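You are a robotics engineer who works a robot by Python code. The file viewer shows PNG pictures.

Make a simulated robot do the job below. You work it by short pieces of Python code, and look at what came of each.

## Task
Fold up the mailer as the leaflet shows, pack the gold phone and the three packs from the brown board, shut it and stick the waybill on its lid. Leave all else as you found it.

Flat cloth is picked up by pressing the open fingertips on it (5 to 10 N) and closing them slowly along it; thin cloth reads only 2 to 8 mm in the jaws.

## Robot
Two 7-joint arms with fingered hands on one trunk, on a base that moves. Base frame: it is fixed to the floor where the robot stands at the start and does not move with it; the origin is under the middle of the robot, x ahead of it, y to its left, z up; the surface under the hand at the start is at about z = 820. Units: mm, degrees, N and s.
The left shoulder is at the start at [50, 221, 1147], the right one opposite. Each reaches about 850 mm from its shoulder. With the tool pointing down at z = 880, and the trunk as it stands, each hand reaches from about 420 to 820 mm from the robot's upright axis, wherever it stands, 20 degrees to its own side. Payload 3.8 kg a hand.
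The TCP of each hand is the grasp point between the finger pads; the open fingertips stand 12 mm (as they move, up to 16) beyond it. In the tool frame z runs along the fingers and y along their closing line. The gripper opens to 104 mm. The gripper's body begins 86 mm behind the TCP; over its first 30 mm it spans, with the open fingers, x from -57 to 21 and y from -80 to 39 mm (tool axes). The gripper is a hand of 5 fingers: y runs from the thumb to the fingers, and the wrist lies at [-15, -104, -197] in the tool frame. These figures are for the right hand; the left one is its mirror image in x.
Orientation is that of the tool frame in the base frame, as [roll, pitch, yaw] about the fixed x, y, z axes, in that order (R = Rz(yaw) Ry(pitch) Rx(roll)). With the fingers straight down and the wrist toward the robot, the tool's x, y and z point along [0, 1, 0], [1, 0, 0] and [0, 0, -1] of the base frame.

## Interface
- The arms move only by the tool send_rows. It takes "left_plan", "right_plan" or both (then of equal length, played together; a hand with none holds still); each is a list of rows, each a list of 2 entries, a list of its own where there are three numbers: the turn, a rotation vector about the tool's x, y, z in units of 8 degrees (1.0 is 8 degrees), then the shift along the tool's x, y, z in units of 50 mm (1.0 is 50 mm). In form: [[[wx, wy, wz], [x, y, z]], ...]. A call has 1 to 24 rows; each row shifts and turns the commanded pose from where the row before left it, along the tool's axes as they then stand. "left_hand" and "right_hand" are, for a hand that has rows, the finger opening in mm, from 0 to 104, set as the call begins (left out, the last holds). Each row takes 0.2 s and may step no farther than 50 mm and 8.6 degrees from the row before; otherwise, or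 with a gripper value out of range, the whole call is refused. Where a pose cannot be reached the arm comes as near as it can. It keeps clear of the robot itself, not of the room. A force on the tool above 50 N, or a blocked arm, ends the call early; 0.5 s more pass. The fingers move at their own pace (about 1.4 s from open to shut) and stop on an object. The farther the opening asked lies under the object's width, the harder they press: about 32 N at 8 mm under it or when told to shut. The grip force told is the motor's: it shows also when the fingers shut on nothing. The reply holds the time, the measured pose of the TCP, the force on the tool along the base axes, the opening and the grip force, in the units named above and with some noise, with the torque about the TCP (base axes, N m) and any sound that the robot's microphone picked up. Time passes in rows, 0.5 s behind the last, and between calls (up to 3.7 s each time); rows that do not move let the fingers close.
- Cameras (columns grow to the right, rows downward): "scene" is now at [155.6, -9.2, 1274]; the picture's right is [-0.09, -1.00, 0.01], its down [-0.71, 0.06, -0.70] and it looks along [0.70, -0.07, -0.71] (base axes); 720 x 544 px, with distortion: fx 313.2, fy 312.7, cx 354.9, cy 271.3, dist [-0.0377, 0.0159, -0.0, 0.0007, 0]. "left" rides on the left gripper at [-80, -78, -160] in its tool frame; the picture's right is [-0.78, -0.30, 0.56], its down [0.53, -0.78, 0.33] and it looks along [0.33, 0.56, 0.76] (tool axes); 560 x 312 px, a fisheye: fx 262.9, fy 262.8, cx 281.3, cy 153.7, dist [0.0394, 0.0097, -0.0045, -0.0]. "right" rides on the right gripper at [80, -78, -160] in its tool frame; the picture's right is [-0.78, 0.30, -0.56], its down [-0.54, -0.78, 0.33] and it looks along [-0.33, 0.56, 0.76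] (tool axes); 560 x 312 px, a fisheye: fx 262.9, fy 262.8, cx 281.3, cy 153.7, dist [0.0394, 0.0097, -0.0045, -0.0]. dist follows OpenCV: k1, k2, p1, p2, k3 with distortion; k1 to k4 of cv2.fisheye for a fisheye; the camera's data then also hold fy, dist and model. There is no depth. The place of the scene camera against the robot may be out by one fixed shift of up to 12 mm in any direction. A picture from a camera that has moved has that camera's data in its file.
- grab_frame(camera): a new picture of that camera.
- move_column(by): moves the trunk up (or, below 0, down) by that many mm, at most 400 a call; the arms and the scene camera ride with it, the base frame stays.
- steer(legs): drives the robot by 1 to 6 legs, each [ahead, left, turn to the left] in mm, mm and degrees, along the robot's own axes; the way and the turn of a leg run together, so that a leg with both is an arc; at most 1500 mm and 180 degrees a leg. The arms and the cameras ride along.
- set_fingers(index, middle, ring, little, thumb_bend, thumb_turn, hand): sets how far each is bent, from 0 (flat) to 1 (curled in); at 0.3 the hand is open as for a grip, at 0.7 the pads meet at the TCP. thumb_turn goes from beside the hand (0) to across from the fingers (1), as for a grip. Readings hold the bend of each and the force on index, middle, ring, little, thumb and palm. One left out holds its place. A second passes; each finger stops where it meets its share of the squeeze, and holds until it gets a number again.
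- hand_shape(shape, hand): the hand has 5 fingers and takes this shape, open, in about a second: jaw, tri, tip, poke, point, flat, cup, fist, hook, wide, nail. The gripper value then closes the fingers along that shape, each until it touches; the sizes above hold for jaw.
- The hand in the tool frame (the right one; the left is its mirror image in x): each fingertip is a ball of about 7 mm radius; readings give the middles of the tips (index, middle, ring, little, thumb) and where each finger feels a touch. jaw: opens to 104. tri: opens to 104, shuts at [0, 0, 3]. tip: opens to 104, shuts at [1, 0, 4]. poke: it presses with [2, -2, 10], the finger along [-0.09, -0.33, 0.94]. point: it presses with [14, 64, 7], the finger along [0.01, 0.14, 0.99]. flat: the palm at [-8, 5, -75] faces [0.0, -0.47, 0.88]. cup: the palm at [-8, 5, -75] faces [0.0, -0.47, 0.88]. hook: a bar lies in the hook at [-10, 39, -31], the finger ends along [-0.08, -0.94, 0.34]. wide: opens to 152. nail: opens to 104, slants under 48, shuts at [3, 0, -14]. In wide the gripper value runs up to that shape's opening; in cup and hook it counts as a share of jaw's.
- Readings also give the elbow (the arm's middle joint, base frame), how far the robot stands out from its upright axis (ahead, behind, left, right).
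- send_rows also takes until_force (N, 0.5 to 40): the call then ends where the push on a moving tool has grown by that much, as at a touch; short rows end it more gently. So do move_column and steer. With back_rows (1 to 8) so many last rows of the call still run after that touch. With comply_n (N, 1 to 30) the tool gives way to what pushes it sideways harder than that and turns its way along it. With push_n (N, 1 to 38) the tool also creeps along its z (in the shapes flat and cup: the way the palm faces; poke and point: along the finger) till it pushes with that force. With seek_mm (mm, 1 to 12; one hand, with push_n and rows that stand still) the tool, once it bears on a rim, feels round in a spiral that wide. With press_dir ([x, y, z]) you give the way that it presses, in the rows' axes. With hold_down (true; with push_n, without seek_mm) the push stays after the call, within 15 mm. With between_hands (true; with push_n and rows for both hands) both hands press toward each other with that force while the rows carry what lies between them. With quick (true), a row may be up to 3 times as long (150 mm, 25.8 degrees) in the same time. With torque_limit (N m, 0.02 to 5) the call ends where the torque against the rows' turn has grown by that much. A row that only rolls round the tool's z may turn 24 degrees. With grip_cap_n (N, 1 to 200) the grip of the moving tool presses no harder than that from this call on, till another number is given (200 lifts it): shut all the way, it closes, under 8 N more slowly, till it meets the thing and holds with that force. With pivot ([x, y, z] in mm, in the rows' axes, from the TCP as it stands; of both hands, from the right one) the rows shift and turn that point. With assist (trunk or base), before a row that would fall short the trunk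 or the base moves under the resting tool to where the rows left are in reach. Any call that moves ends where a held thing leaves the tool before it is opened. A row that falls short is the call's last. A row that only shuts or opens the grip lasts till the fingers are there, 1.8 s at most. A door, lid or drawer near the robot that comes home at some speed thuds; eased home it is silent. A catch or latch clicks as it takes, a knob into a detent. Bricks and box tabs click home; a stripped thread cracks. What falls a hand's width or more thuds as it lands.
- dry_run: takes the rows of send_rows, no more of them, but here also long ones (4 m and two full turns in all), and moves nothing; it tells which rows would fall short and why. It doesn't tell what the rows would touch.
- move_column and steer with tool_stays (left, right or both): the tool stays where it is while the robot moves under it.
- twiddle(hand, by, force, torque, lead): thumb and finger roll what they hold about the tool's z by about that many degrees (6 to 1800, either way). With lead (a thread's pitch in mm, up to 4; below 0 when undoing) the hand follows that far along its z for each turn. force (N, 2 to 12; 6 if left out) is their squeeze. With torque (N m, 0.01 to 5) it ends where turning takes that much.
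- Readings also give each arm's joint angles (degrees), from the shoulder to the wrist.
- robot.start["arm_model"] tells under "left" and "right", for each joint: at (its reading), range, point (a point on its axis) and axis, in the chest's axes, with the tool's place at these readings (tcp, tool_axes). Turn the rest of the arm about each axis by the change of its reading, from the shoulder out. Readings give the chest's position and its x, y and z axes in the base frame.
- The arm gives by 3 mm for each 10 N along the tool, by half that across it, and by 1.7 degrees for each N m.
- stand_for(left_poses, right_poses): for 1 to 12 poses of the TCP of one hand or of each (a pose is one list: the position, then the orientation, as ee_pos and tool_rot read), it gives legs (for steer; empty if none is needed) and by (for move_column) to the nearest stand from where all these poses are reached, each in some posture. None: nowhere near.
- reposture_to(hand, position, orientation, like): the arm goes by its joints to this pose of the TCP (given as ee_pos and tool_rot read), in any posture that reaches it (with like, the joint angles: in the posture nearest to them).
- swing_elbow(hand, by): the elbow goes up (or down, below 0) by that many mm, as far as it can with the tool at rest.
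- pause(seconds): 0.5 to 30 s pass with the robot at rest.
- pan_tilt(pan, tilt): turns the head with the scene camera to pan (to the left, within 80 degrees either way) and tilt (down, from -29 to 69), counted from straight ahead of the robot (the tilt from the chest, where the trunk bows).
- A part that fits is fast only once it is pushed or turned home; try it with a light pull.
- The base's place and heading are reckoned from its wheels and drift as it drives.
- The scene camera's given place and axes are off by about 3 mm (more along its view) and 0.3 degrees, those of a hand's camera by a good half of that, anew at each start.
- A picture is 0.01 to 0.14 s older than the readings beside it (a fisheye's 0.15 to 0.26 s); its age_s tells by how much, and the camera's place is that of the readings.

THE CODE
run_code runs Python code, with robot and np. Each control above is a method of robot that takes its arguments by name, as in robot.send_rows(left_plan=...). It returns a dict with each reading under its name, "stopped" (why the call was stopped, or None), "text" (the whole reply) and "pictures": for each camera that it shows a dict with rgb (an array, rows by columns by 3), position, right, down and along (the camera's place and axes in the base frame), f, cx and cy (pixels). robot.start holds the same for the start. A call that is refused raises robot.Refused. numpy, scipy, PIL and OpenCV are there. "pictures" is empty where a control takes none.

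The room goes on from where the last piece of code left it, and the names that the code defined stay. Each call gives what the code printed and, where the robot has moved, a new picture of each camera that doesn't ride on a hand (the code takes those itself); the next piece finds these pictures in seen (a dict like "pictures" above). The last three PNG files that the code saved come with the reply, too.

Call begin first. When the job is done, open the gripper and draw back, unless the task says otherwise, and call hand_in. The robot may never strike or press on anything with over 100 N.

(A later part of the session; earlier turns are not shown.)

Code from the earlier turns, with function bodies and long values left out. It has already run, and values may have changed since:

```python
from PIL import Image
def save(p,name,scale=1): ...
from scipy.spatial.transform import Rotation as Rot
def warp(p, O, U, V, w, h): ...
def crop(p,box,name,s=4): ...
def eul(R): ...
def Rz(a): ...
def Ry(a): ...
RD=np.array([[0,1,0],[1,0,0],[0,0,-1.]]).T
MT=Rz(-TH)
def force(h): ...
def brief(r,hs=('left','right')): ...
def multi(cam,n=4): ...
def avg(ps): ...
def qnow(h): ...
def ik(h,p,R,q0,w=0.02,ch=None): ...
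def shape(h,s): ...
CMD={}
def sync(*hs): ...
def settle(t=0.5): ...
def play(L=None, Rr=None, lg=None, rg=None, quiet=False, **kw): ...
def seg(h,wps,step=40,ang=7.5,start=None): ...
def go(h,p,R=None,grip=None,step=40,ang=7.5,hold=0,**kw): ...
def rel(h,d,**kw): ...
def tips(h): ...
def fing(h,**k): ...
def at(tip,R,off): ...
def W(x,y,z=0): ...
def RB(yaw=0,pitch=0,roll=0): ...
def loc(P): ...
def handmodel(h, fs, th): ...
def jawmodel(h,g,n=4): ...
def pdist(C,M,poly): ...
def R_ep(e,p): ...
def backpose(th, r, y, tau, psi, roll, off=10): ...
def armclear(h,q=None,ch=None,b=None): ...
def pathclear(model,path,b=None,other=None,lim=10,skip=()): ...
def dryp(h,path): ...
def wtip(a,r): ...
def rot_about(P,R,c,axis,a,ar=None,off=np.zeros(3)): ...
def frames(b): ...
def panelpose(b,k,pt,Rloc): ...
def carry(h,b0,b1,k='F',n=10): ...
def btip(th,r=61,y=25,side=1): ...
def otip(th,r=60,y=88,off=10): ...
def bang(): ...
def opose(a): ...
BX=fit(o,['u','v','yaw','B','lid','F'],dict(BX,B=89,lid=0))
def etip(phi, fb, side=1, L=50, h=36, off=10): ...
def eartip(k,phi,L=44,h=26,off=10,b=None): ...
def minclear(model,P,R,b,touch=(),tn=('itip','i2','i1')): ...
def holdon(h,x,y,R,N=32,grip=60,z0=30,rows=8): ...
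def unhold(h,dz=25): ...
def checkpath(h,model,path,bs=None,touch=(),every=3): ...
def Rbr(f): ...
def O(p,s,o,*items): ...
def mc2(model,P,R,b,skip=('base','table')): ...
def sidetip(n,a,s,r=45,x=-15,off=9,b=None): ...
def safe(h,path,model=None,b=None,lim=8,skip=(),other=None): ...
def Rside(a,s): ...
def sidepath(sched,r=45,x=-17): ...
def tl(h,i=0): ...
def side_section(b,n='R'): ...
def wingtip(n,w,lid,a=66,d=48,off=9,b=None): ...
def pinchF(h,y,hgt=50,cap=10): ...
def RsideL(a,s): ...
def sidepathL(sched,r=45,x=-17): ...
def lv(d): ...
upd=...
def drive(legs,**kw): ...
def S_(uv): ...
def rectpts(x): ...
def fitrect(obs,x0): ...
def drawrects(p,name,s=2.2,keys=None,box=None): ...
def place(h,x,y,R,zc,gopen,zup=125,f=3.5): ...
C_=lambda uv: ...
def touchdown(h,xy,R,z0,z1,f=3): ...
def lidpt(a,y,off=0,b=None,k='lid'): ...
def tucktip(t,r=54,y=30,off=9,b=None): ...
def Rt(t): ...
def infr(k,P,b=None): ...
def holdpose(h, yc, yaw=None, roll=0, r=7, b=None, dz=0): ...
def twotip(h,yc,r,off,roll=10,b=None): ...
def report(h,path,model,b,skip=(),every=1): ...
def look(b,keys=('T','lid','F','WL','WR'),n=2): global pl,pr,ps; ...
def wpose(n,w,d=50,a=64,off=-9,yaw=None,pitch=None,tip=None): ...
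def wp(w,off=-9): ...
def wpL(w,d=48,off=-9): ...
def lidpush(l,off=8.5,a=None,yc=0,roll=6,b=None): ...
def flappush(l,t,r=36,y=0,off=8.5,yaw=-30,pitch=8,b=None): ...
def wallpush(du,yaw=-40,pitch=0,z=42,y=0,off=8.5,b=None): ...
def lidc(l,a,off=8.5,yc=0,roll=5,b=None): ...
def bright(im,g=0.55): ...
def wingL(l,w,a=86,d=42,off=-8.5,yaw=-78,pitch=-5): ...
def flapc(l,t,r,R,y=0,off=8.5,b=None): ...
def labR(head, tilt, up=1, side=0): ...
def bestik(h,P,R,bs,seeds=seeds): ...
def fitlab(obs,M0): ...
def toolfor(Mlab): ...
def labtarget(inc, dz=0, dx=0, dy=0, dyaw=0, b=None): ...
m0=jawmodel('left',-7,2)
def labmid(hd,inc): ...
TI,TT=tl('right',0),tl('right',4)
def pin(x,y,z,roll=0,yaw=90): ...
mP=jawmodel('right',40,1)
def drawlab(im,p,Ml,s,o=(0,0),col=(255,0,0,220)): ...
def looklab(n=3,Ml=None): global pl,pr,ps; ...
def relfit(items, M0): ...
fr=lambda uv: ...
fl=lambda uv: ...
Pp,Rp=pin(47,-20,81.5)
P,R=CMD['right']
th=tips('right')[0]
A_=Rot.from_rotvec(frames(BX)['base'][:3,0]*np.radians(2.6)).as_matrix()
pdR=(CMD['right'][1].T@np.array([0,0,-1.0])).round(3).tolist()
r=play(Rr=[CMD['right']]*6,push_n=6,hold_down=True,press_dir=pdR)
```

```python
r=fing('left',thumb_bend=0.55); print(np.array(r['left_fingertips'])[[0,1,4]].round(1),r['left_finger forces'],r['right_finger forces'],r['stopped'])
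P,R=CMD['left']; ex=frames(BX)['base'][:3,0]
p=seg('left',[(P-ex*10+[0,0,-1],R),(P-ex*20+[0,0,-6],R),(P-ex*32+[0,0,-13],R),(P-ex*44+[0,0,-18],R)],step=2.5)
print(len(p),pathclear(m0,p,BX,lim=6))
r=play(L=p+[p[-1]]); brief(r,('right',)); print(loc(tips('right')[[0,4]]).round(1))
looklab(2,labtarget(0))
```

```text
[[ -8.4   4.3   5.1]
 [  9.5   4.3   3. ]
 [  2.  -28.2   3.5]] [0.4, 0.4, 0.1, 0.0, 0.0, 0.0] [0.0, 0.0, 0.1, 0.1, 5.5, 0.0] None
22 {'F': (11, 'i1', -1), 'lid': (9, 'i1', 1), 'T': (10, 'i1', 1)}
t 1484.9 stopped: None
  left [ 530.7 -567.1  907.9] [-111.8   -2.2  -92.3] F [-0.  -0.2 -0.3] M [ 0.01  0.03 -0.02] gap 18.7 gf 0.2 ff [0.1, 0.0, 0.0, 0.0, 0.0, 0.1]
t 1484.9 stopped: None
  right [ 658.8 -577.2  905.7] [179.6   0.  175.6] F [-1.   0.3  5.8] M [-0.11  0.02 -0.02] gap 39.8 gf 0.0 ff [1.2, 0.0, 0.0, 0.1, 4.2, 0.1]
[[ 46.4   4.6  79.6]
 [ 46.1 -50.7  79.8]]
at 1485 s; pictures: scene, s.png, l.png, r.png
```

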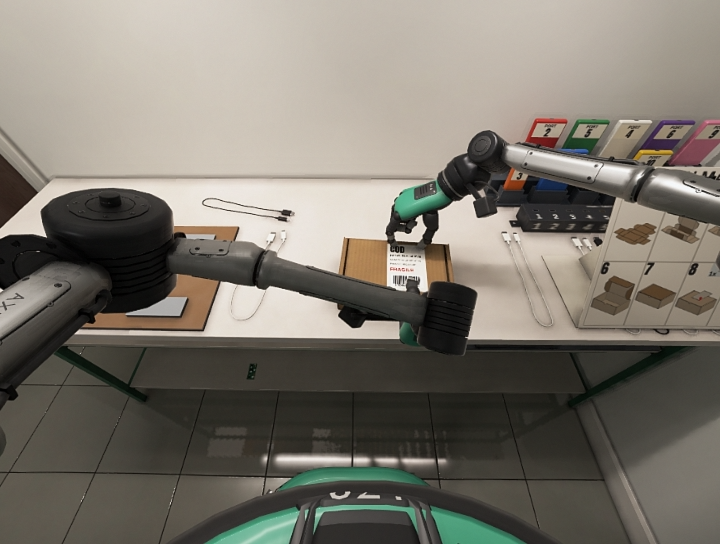

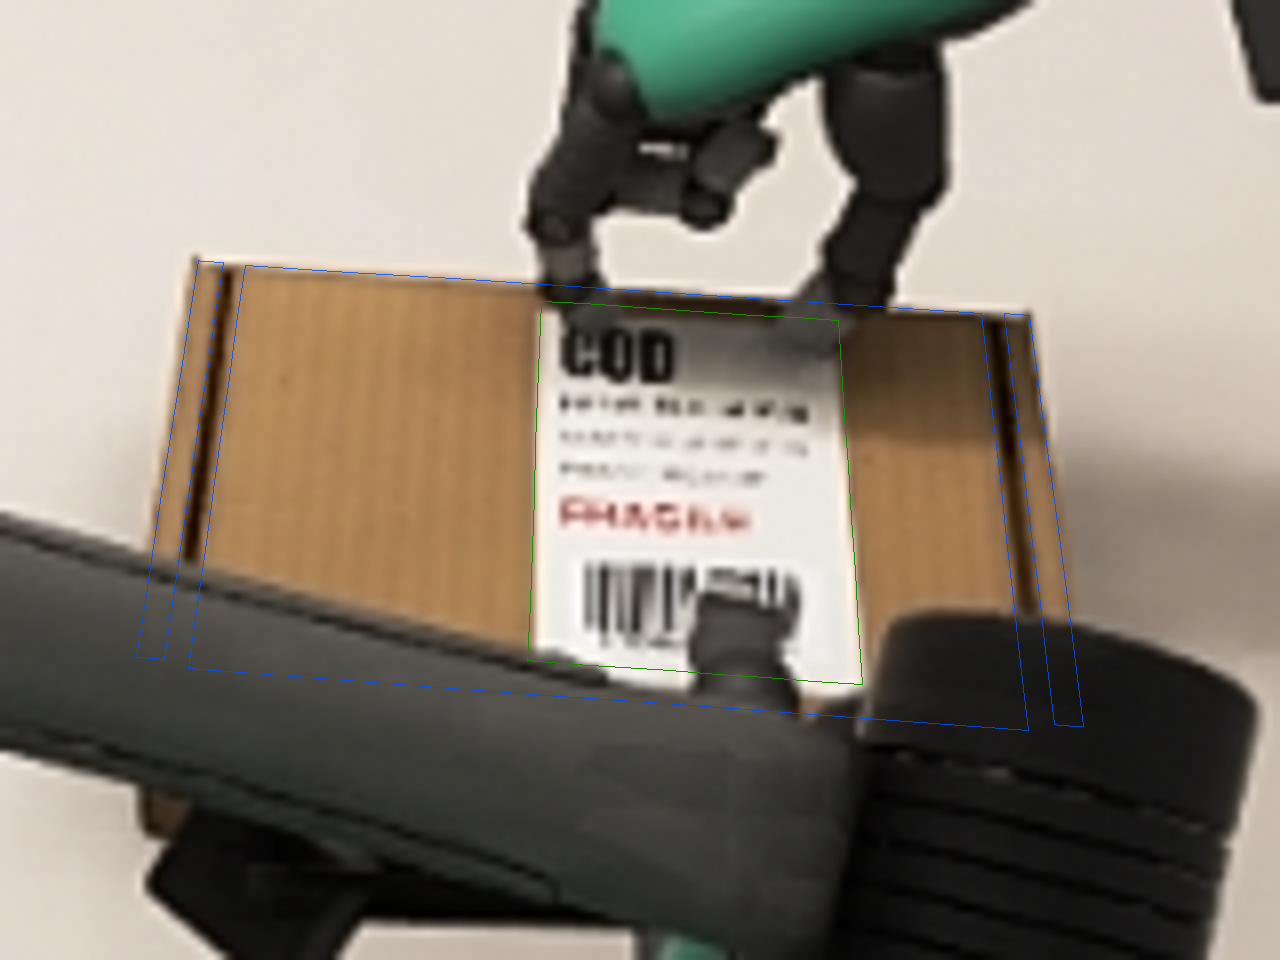

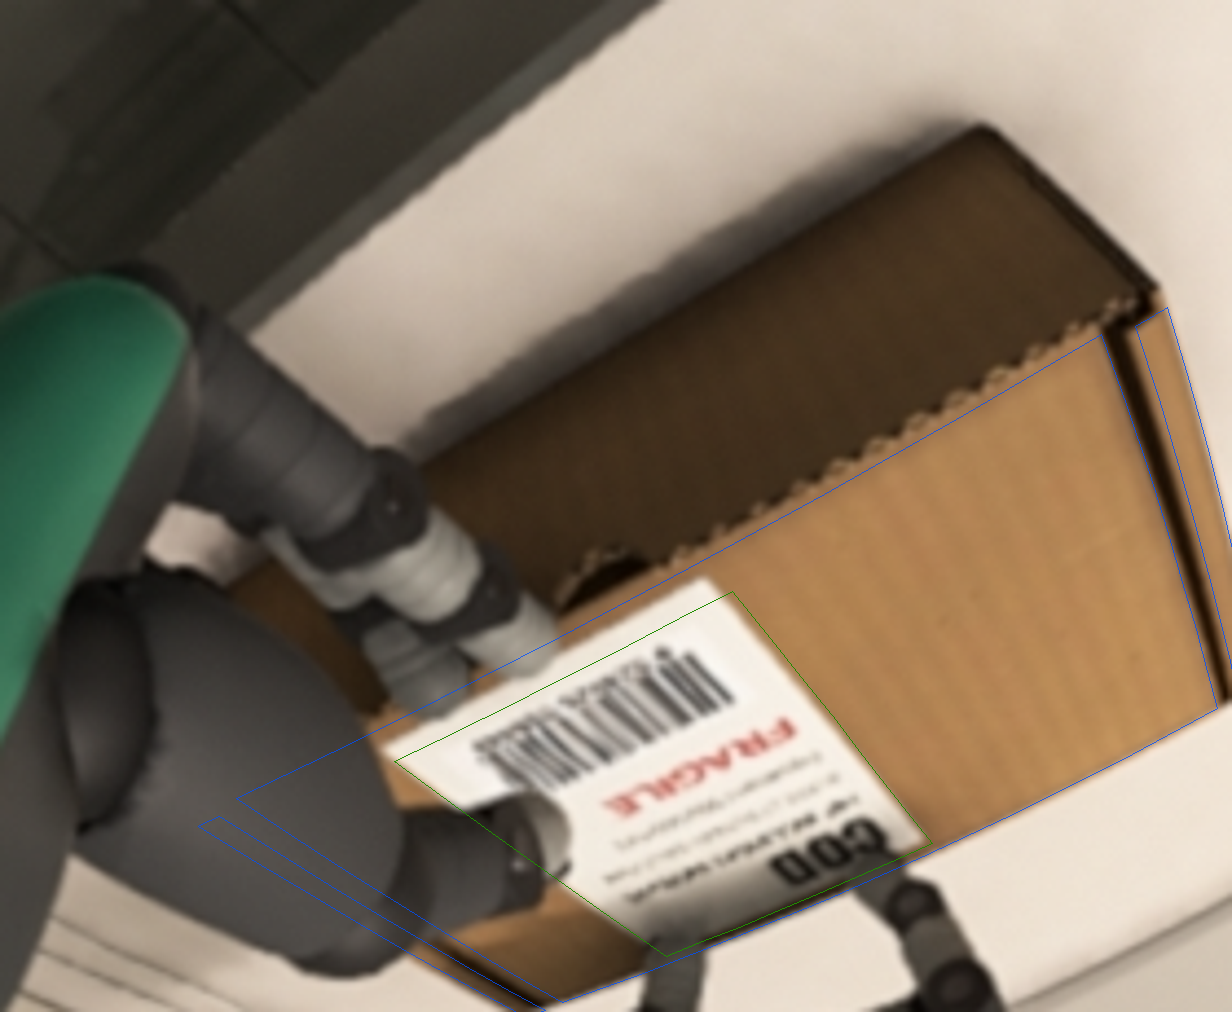

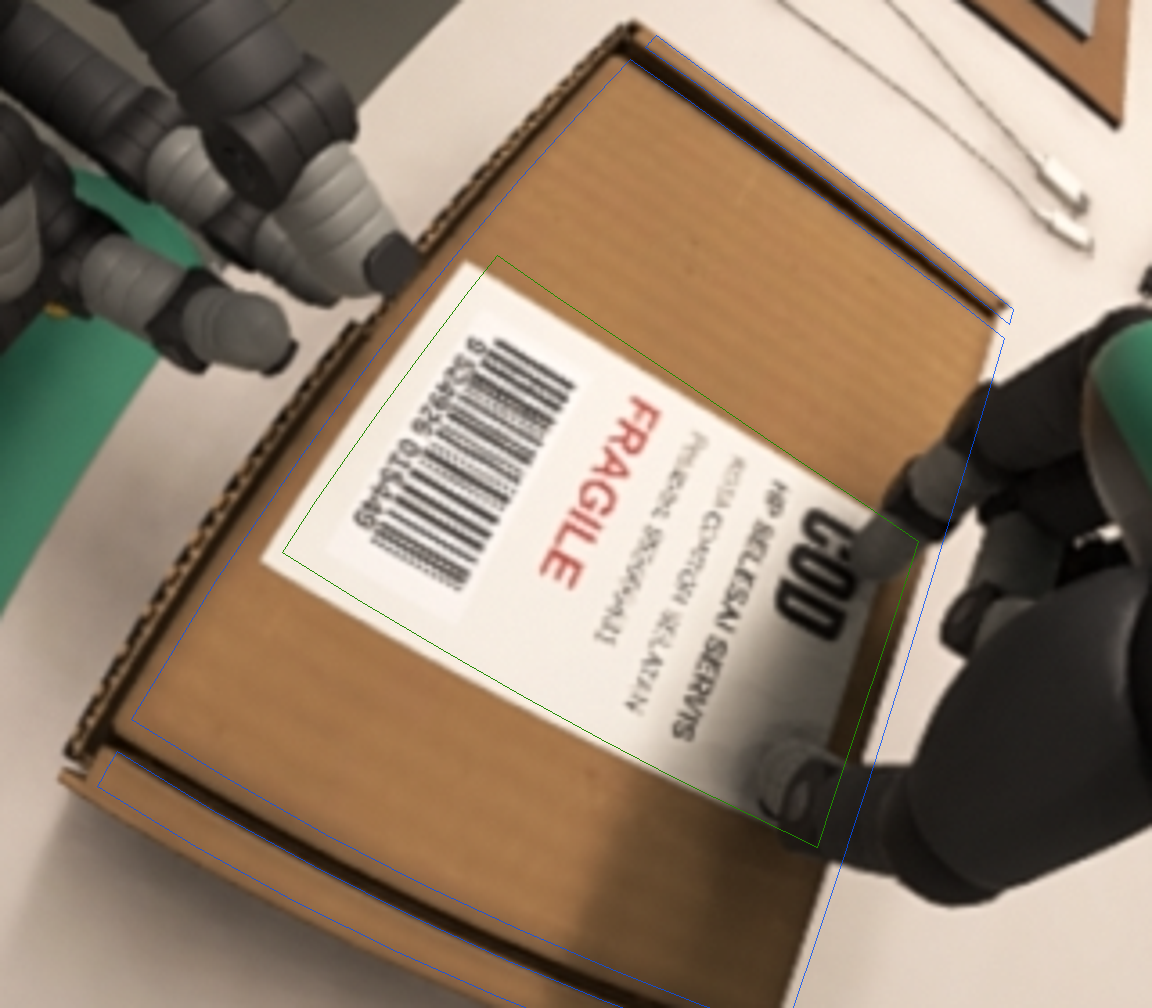

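```python
unhold('right',14); rel('right',[15,0,45],step=20,quiet=True)
P,R=CMD['left']
p=seg('left',[(P+[-5,20,45],R),(np.array([560,-370,1000.]),labmid(-25,20))],step=25,ang=6)
if safe('left',p,m0,lim=4,other=(mP,*CMD['right'])): play(L=p,quiet=True)
settle(0.5)
ps=avg(multi('scene',4)); pr=avg(multi('right',4))
def boxortho(p,s=5,z=71.5,w=130,h=90):
    Mb=frames(BX)['base']; return Image.fromarray(warp(p,W(h,w,z),-Mb[:3,1]/s,-Mb[:3,0]/s,int(2*w*s),int(2*h*s)))
boxortho(pr).save('a.png'); boxortho(ps).save('b.png')
```

```text
at 1490 s; pictures: scene, a.png, b.png
```

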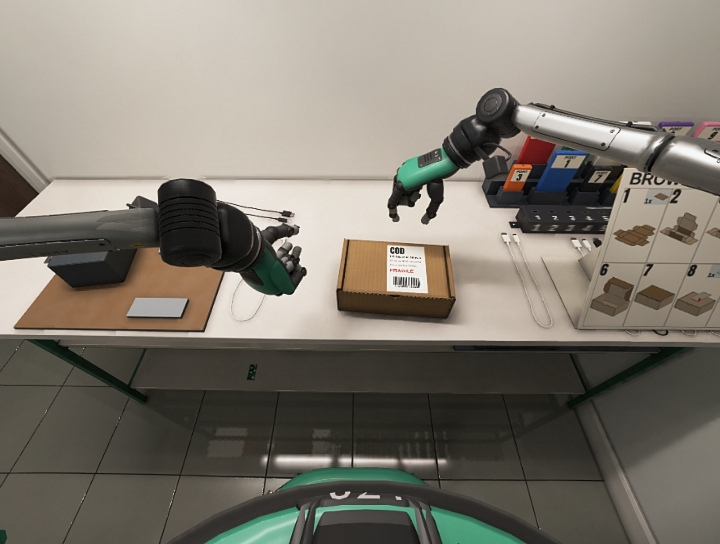

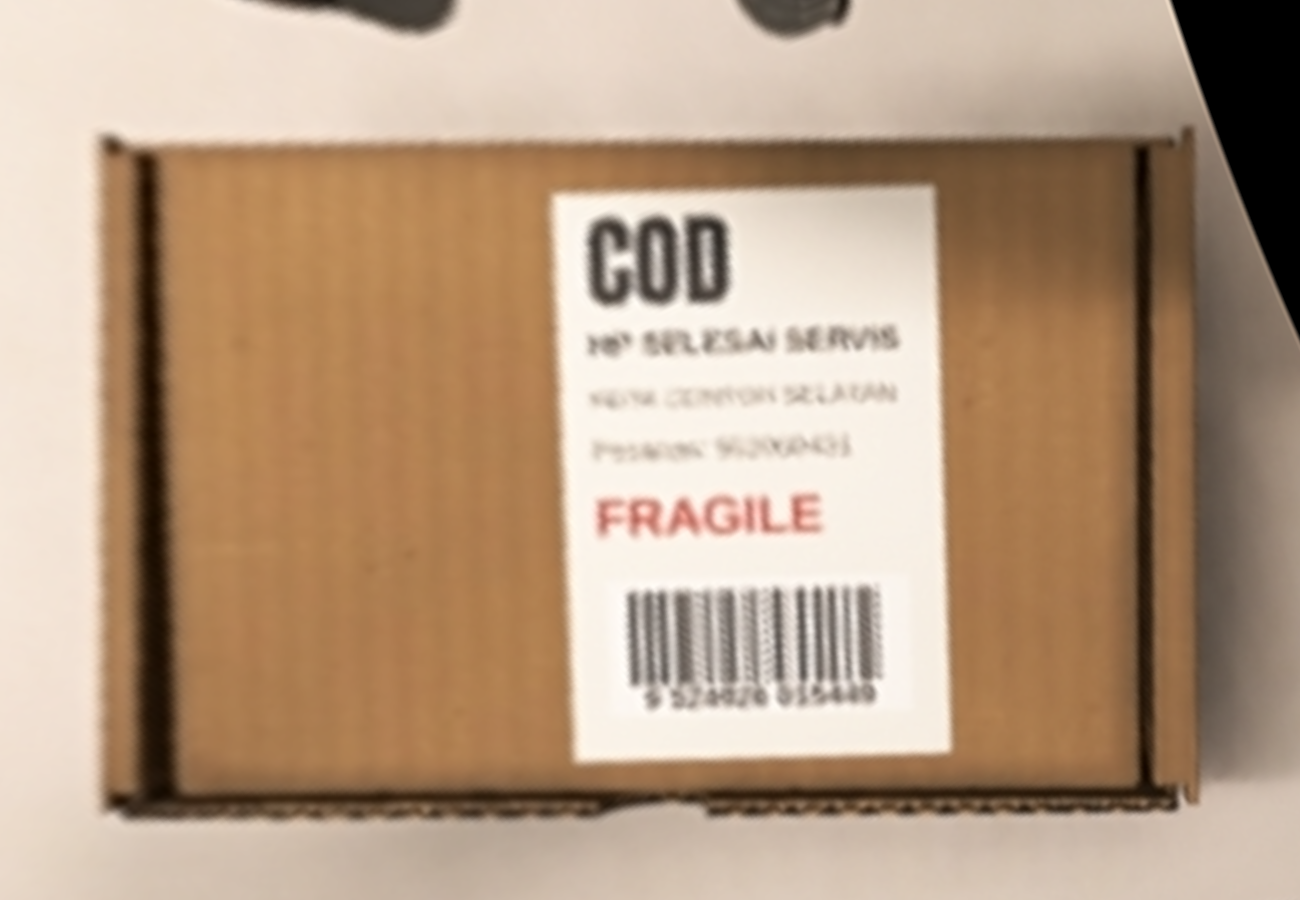

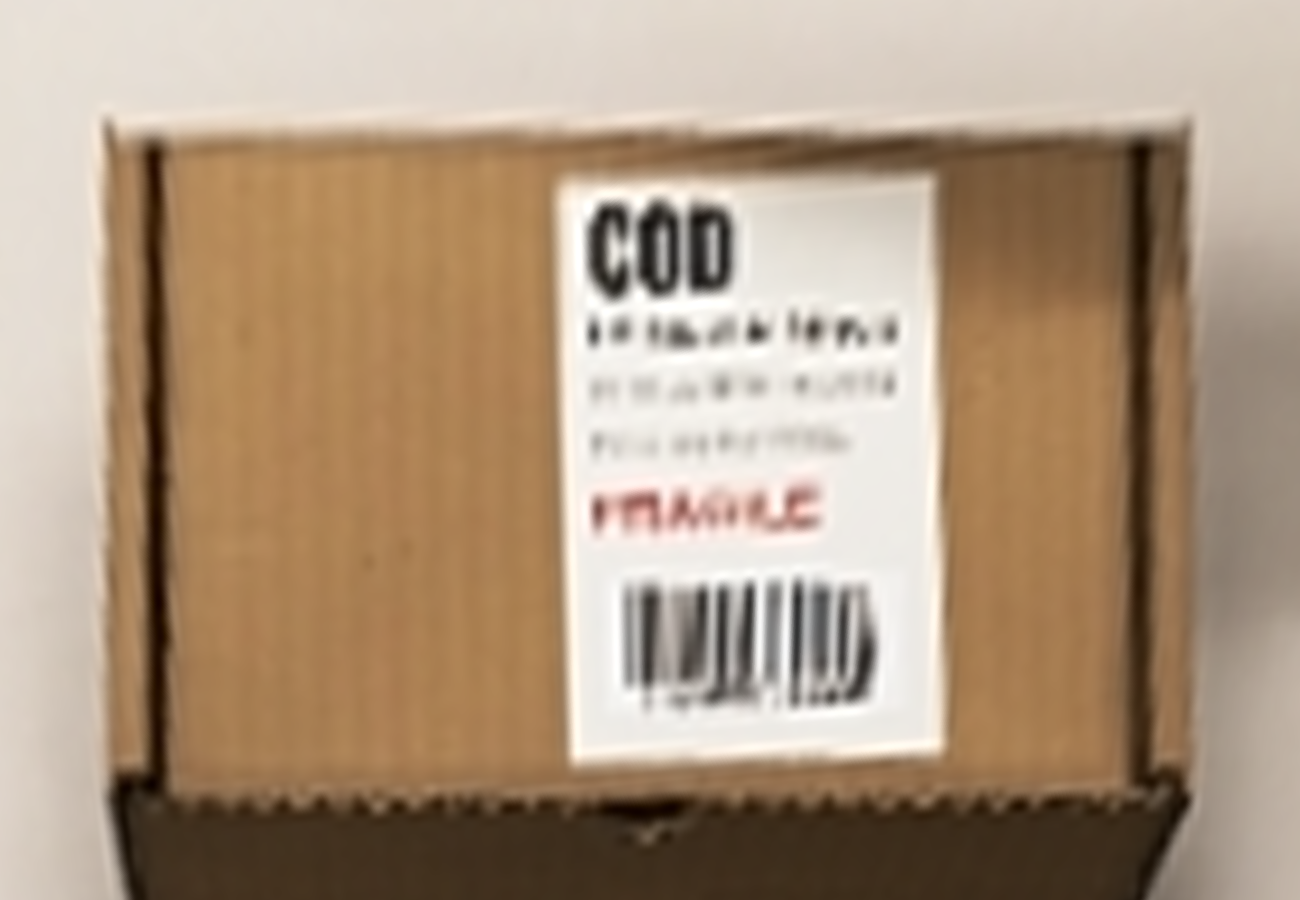

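```python
pdR=[0,0,1]
def presslab(x,y=-20.5,N=12,rows=9):
    Pp,Rp=pin(x,y,80)
    go('right',Pp+[0,0,7],Rp,step=15,quiet=True)
    go('right',Pp+[0,0,0.5],Rp,step=3,quiet=True)
    r=play(Rr=[CMD['right']]*rows,push_n=N,quiet=True)
    print(x,force('right').round(1),r['right_finger forces'],loc(tips('right')[[0,4]]).round(1).tolist(),r['stopped'])
    sync('right'); go('right',Pp+[0,0,8],Rp,step=5,quiet=True)
    return r
for x in(0,22,44,-24,-46):
    r=presslab(x)
    if r['stopped']: break
rel('right',[45,0,45],step=25,quiet=True); settle(0.5)
ps=avg(multi('scene',4)); pr=avg(multi('right',4)); boxortho(pr).save('a.png'); save(pr,'r.png',2)
```

```text
0 [-0.6 -2.1 11.9] [0.5, 0.0, 0.0, 0.1, 11.4, 0.1] [[0.7, 9.1, 78.7], [0.2, -46.7, 79.1]] None
22 [-2.   0.2 13.3] [0.1, 0.0, 0.0, 0.0, 12.7, 0.0] [[21.9, 5.7, 79.8], [20.6, -48.7, 79.3]] None
44 [-0.7 -1.4 12.3] [0.1, 0.0, 0.1, 0.1, 12.3, 0.0] [[44.1, 5.6, 78.8], [43.5, -49.3, 78.1]] None
-24 [-2.3 -1.2 12.2] [0.1, 0.1, 0.0, 0.0, 12.6, 0.0] [[-23.9, 8.7, 78.7], [-24.7, -46.2, 78.0]] None
-46 [-0.2 -0.8 13.5] [0.1, 0.0, 0.0, 0.0, 13.1, 0.0] [[-45.0, 8.3, 75.9], [-44.7, -47.1, 74.5]] None
at 1517 s; pictures: scene, a.png, r.png
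```

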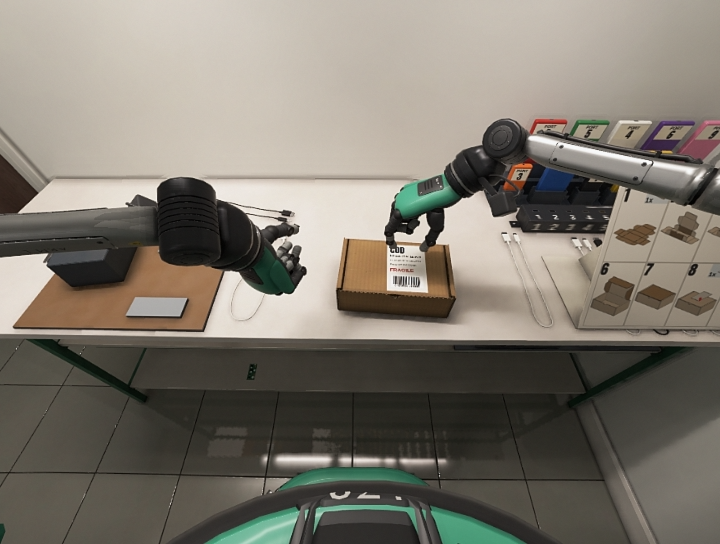

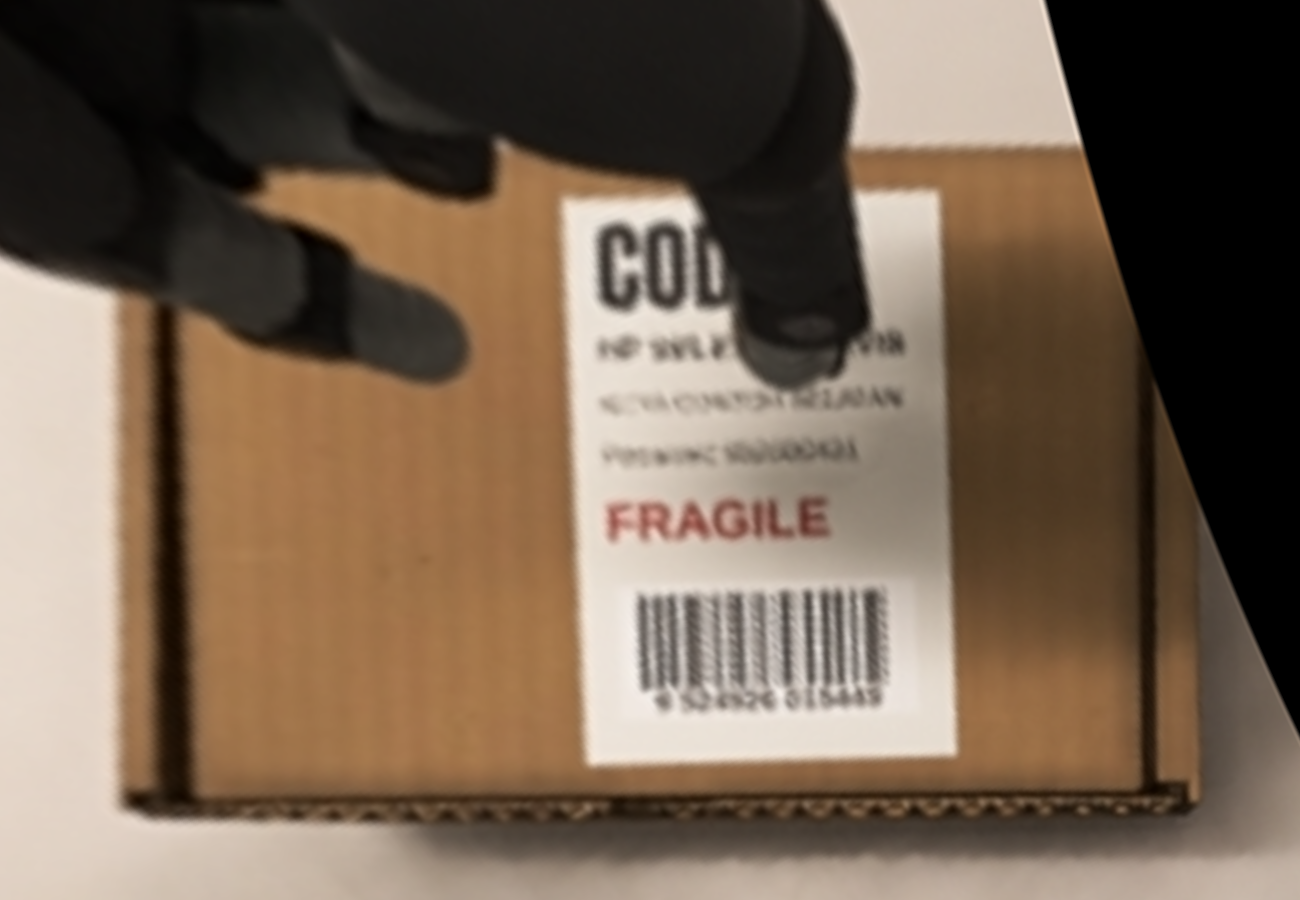

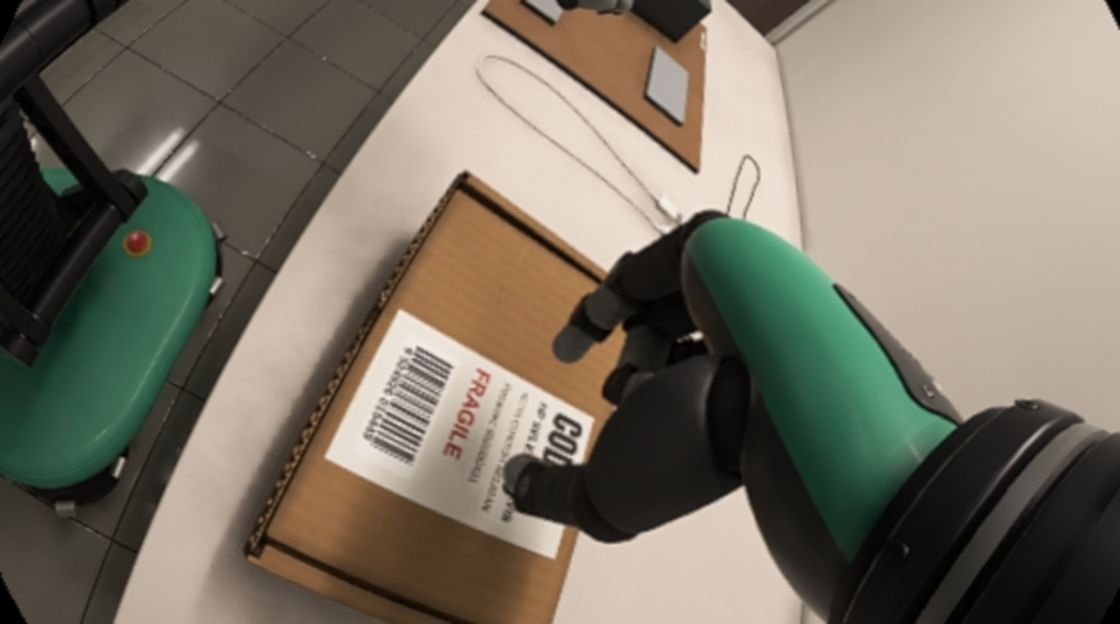

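```python
def pressthumb(x,y,N=11,rows=8):
    R=Rot.from_rotvec(frames(BX)['base'][:3,0]*np.radians(4)).as_matrix()@RB(90,0,0)
    Pp,Rp=at(W(x,y,80+min(0,x)*0.03),R,TT)
    go('right',Pp+[0,0,7],Rp,step=15,quiet=True)
    go('right',Pp+[0,0,0.3],Rp,step=3.5,quiet=True)
    r=play(Rr=[CMD['right']]*rows,push_n=N,quiet=True)
    print(x,y,force('right').round(1),r['right_finger forces'],loc(tips('right')[4]).round(1).tolist(),r['stopped'])
    sync('right'); go('right',Pp+[0,0,8],Rp,step=5,quiet=True)
    return r
for x,y,N in((0,-20.5,15),(40,-20,12),(45,7,12),(0,7,12),(-44,6,9),(-40,-21,9)):
    r=pressthumb(x,y,N)
    if r['stopped']: break
go('right',*pin(62,-20,135),step=25,quiet=True); settle(0.5)
ps=avg(multi('scene',4)); pr=avg(multi('right',4)); boxortho(pr).save('a.png'); crop(ps,(320,205,480,325),'s.png',8)
```

```text
0 -20.5 [-1.2 -2.1 16.3] [0.1, 0.0, 0.0, 0.1, 15.4, 0.0] [-0.0, -19.4, 77.8] None
40 -20 [-3.2 -0.9 11.6] [0.1, 0.0, 0.0, 0.0, 11.4, 0.0] [39.5, -20.8, 80.0] None
45 7 [-2.  -2.2 11. ] [0.1, 0.1, 0.0, 0.0, 11.3, 0.0] [46.0, 7.7, 79.2] None
0 7 [-0.  -1.5 12. ] [0.1, 0.1, 0.0, 0.0, 12.0, 0.0] [-0.4, 7.0, 78.3] None
-44 6 [-0.4 -1.7  7.7] [0.1, 0.1, 0.0, 0.1, 7.8, 0.0] [-44.3, 5.8, 77.2] None
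-40 -21 [-1.6 -1.   9.9] [0.0, 0.1, 0.1, 0.1, 10.3, 0.1] [-40.5, -20.2, 76.6] None
at 1547 s; pictures: scene, a.png, s.png
```

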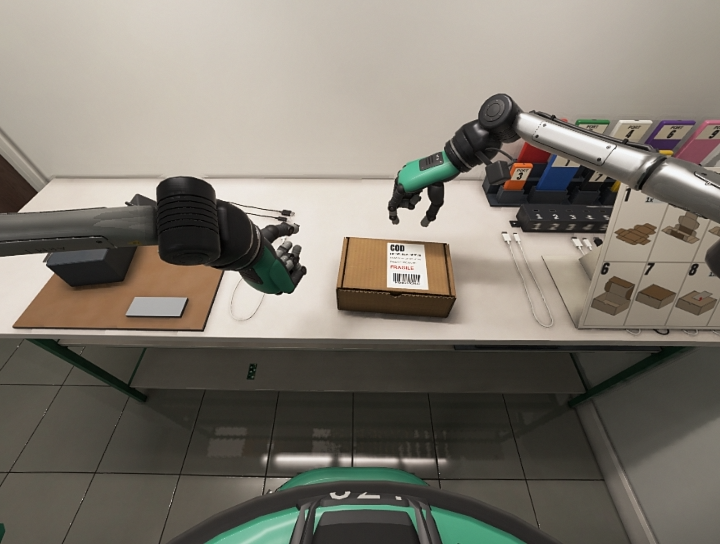

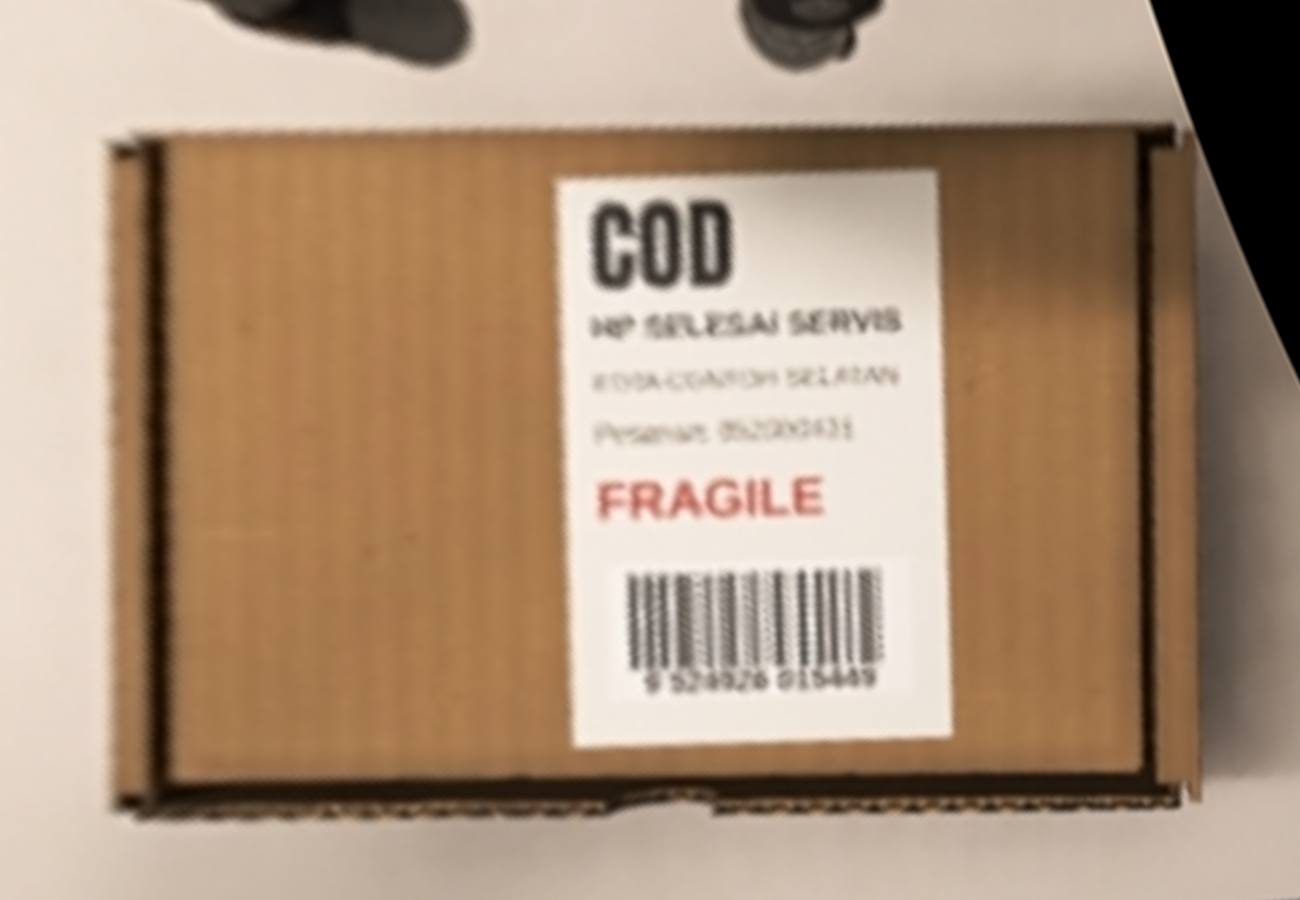

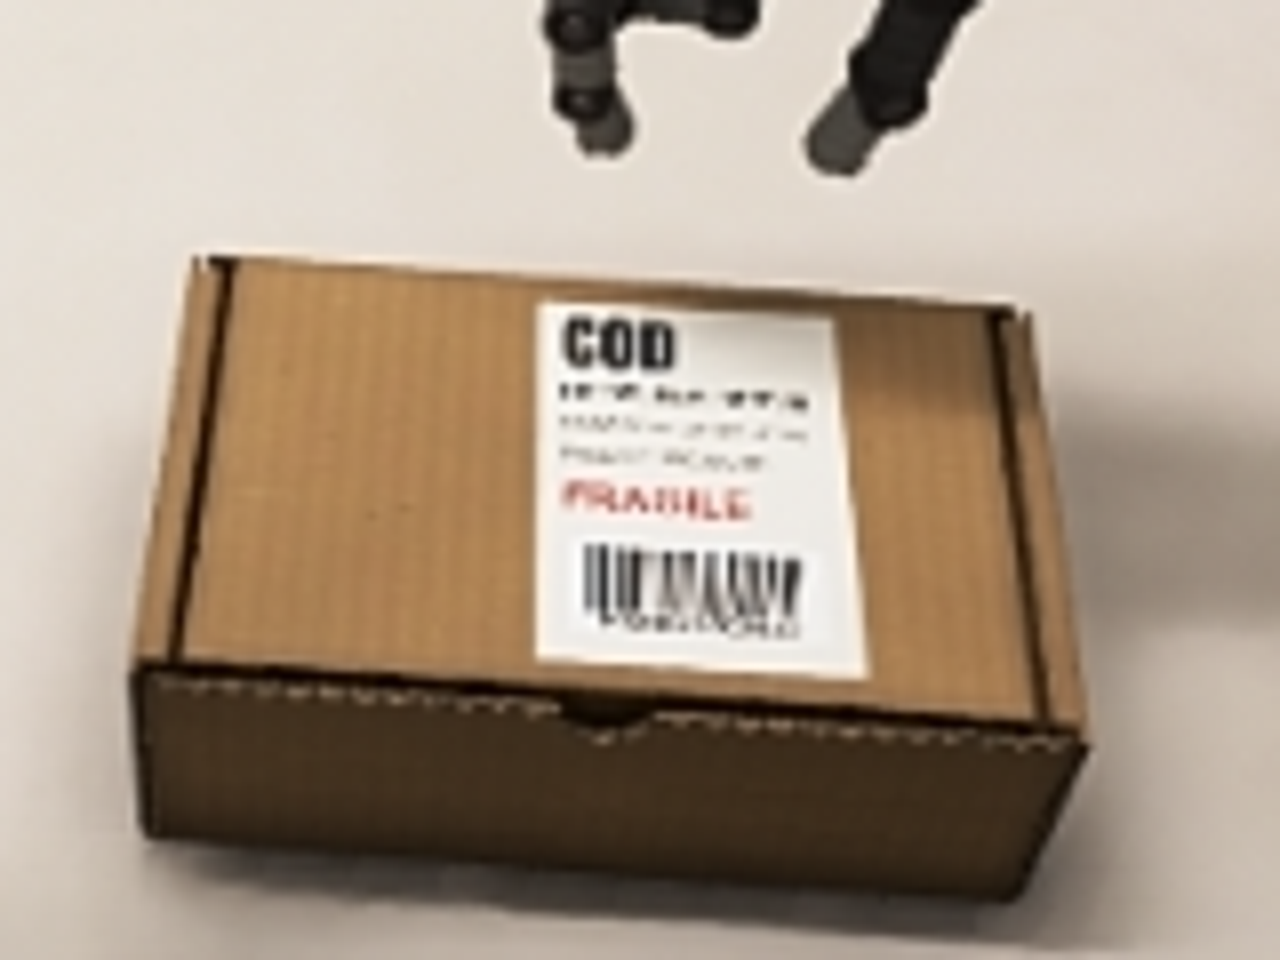

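```python
print(qnow('left').round(0))
P0,R0=CMD['left']; Rt_=Rz(-50)@RD
for sgn in(1,-1):
    Rm=Rz(-38)@Ry(-35)@RD@Rz(sgn*90)
    p=seg('left',[((610,-300,1020),Rm),((600,-330,1000),Rt_)],step=35)
    q=qnow('left'); out=[]
    for P,R in p: q,e,m=ik('left',P,R,q); out.append((round(e),round(m)))
    print(sgn,len(p),out[::3],q.round(0),dryp('left',p)[:200],pathclear(jawmodel('left',104),p,BX,lim=30,other=(mP,*CMD['right'])))
```

```text
[  91.   60. -101.  133. -124.   61.   59.]
1 24 [(0, 14), (0, 22), (0, 33), (0, 44), (0, 49), (0, 44), (0, 39), (0, 16)] [  42.   44.  -33.  109. -113.   77.  170.] every row is in reach {}
-1 30 [(0, 12), (0, 13), (0, 14), (0, 15), (0, 15), (0, 14), (0, 15), (0, 19), (0, 24), (0, 8)] [ 119.   55. -127.  112.  -90.   34. -172.] every row is in reach {}
at 1547 s; pictures: scene
```

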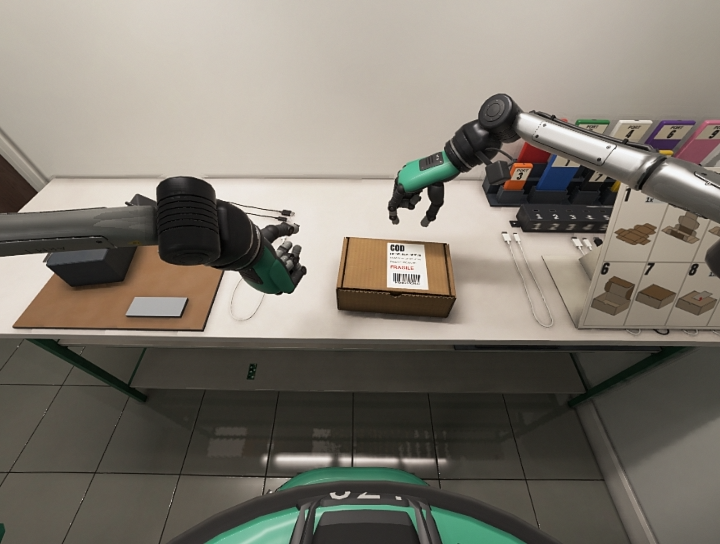

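```python
p=seg('right',[((660,-660,1000),RB(60,0))],step=30)
if safe('right',p,mP,lim=20): play(Rr=p,quiet=True)
p=seg('left',[((620,-240,1070),None)],step=30)
if safe('left',p): play(L=p,quiet=True)
shape('left','jaw'); play(L=[CMD['left']]*2,lg=50,grip_cap_n=200,quiet=True)
Pt=np.array([620,-260,1050.]); q,e,m=ik('left',Pt,Rt_,np.array([60,45,-55,100,70,-70,-10.])); print(q.round(0),e,m)
r=upd(robot.reposture_to(hand='left',position=(MT.T@Pt).tolist(),orientation=[float(x) for x in eul(MT.T@Rt_)],like=[float(x) for x in q])); sync(); brief(r,('left',)); print(qnow('left').round(0))
```

```text
left jaw [0.34, 0.32, 0.34, 0.43, 0.33, 0.97] [[-7.2, 50.4, 4.5], [11.5, 56.1, 5.2], [28.5, 53.8, 2.1], [45.5, 45.1, -13.4], [-0.4, -58.6, 2.3]] None
[ 65.  61. -54. 102.  90. -68. -17.] 0.0036417959771274907 42.27997985125532
t 1557.3 stopped: None
  left [ 621.5 -260.  1049. ] [-179.9   -0.3   40.1] F [-1.1 -0.3 -0.3] M [-0.02 -0.01 -0.02] gap 48.5 gf 0.0 ff [0.1, 0.0, 0.0, 0.0, 0.0, 0.1]
[ 65.  61. -54. 102.  89. -67. -17.]
at 1557 s; pictures: scene
```

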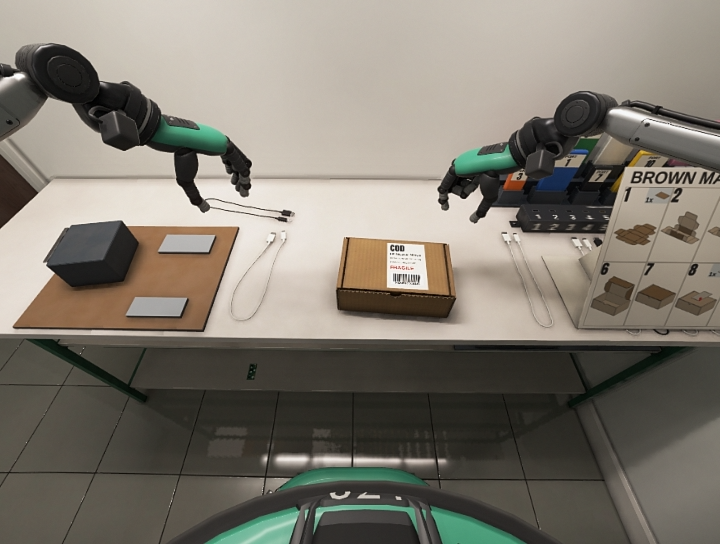

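```python
psA=avg(multi('scene',5))
R=Rot.from_rotvec(frames(BX)['base'][:3,0]*np.radians(5)).as_matrix()@RB(90,0,0)
Pp,Rp=at(W(3,-20,80),R,TT)
p=seg('right',[(Pp+[0,0,40],Rp),(Pp+[0,0,7],Rp)],step=25)
if safe('right',p,mP,lim=3):
    play(Rr=p,quiet=True); go('right',Pp+[0,0,1],Rp,step=3,quiet=True)
    r=play(Rr=[CMD['right']]*6,push_n=3.5)
    ey=frames(BX)['base'][:3,1]; P,R=CMD['right']
    r=play(Rr=[(P-ey*k,R) for k in np.linspace(0.7,7,10)],push_n=3.5); print(loc(tips('right')[4]).round(1))
    sync('right'); rel('right',[0,0,10],step=4,quiet=True)
    go('right',*pin(62,-20,135),step=25,quiet=True); settle(0.5)
    ps=avg(multi('scene',5)); pr=avg(multi('right',4)); boxortho(pr).save('a.png')
    M_=Image.new('RGB',(1040,1440)); M_.paste(boxortho(psA,4),(0,0)); M_.paste(boxortho(ps,4),(0,720)); M_.save('b.png')
```

```text
t 1561.3 stopped: None
  right [ 616.2 -543.2  906.6] [175.5  -0.3 175.1] F [ 0.5 -0.2  3.7] M [-0.12  0.01 -0.01] gap 39.7 gf 0.1 ff [0.0, 0.0, 0.1, 0.0, 3.0, 0.0]
t 1563.8 stopped: None
  right [ 616.7 -549.   905.2] [175.4  -0.2 175.2] F [-0.6  1.4  3.6] M [-0.08  0.04 -0.01] gap 40.4 gf 0.1 ff [0.0, 0.0, 0.0, 0.0, 3.6, 0.0]
[  3.  -25.6  77.6]
at 1567 s; pictures: scene, a.png, b.png
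```

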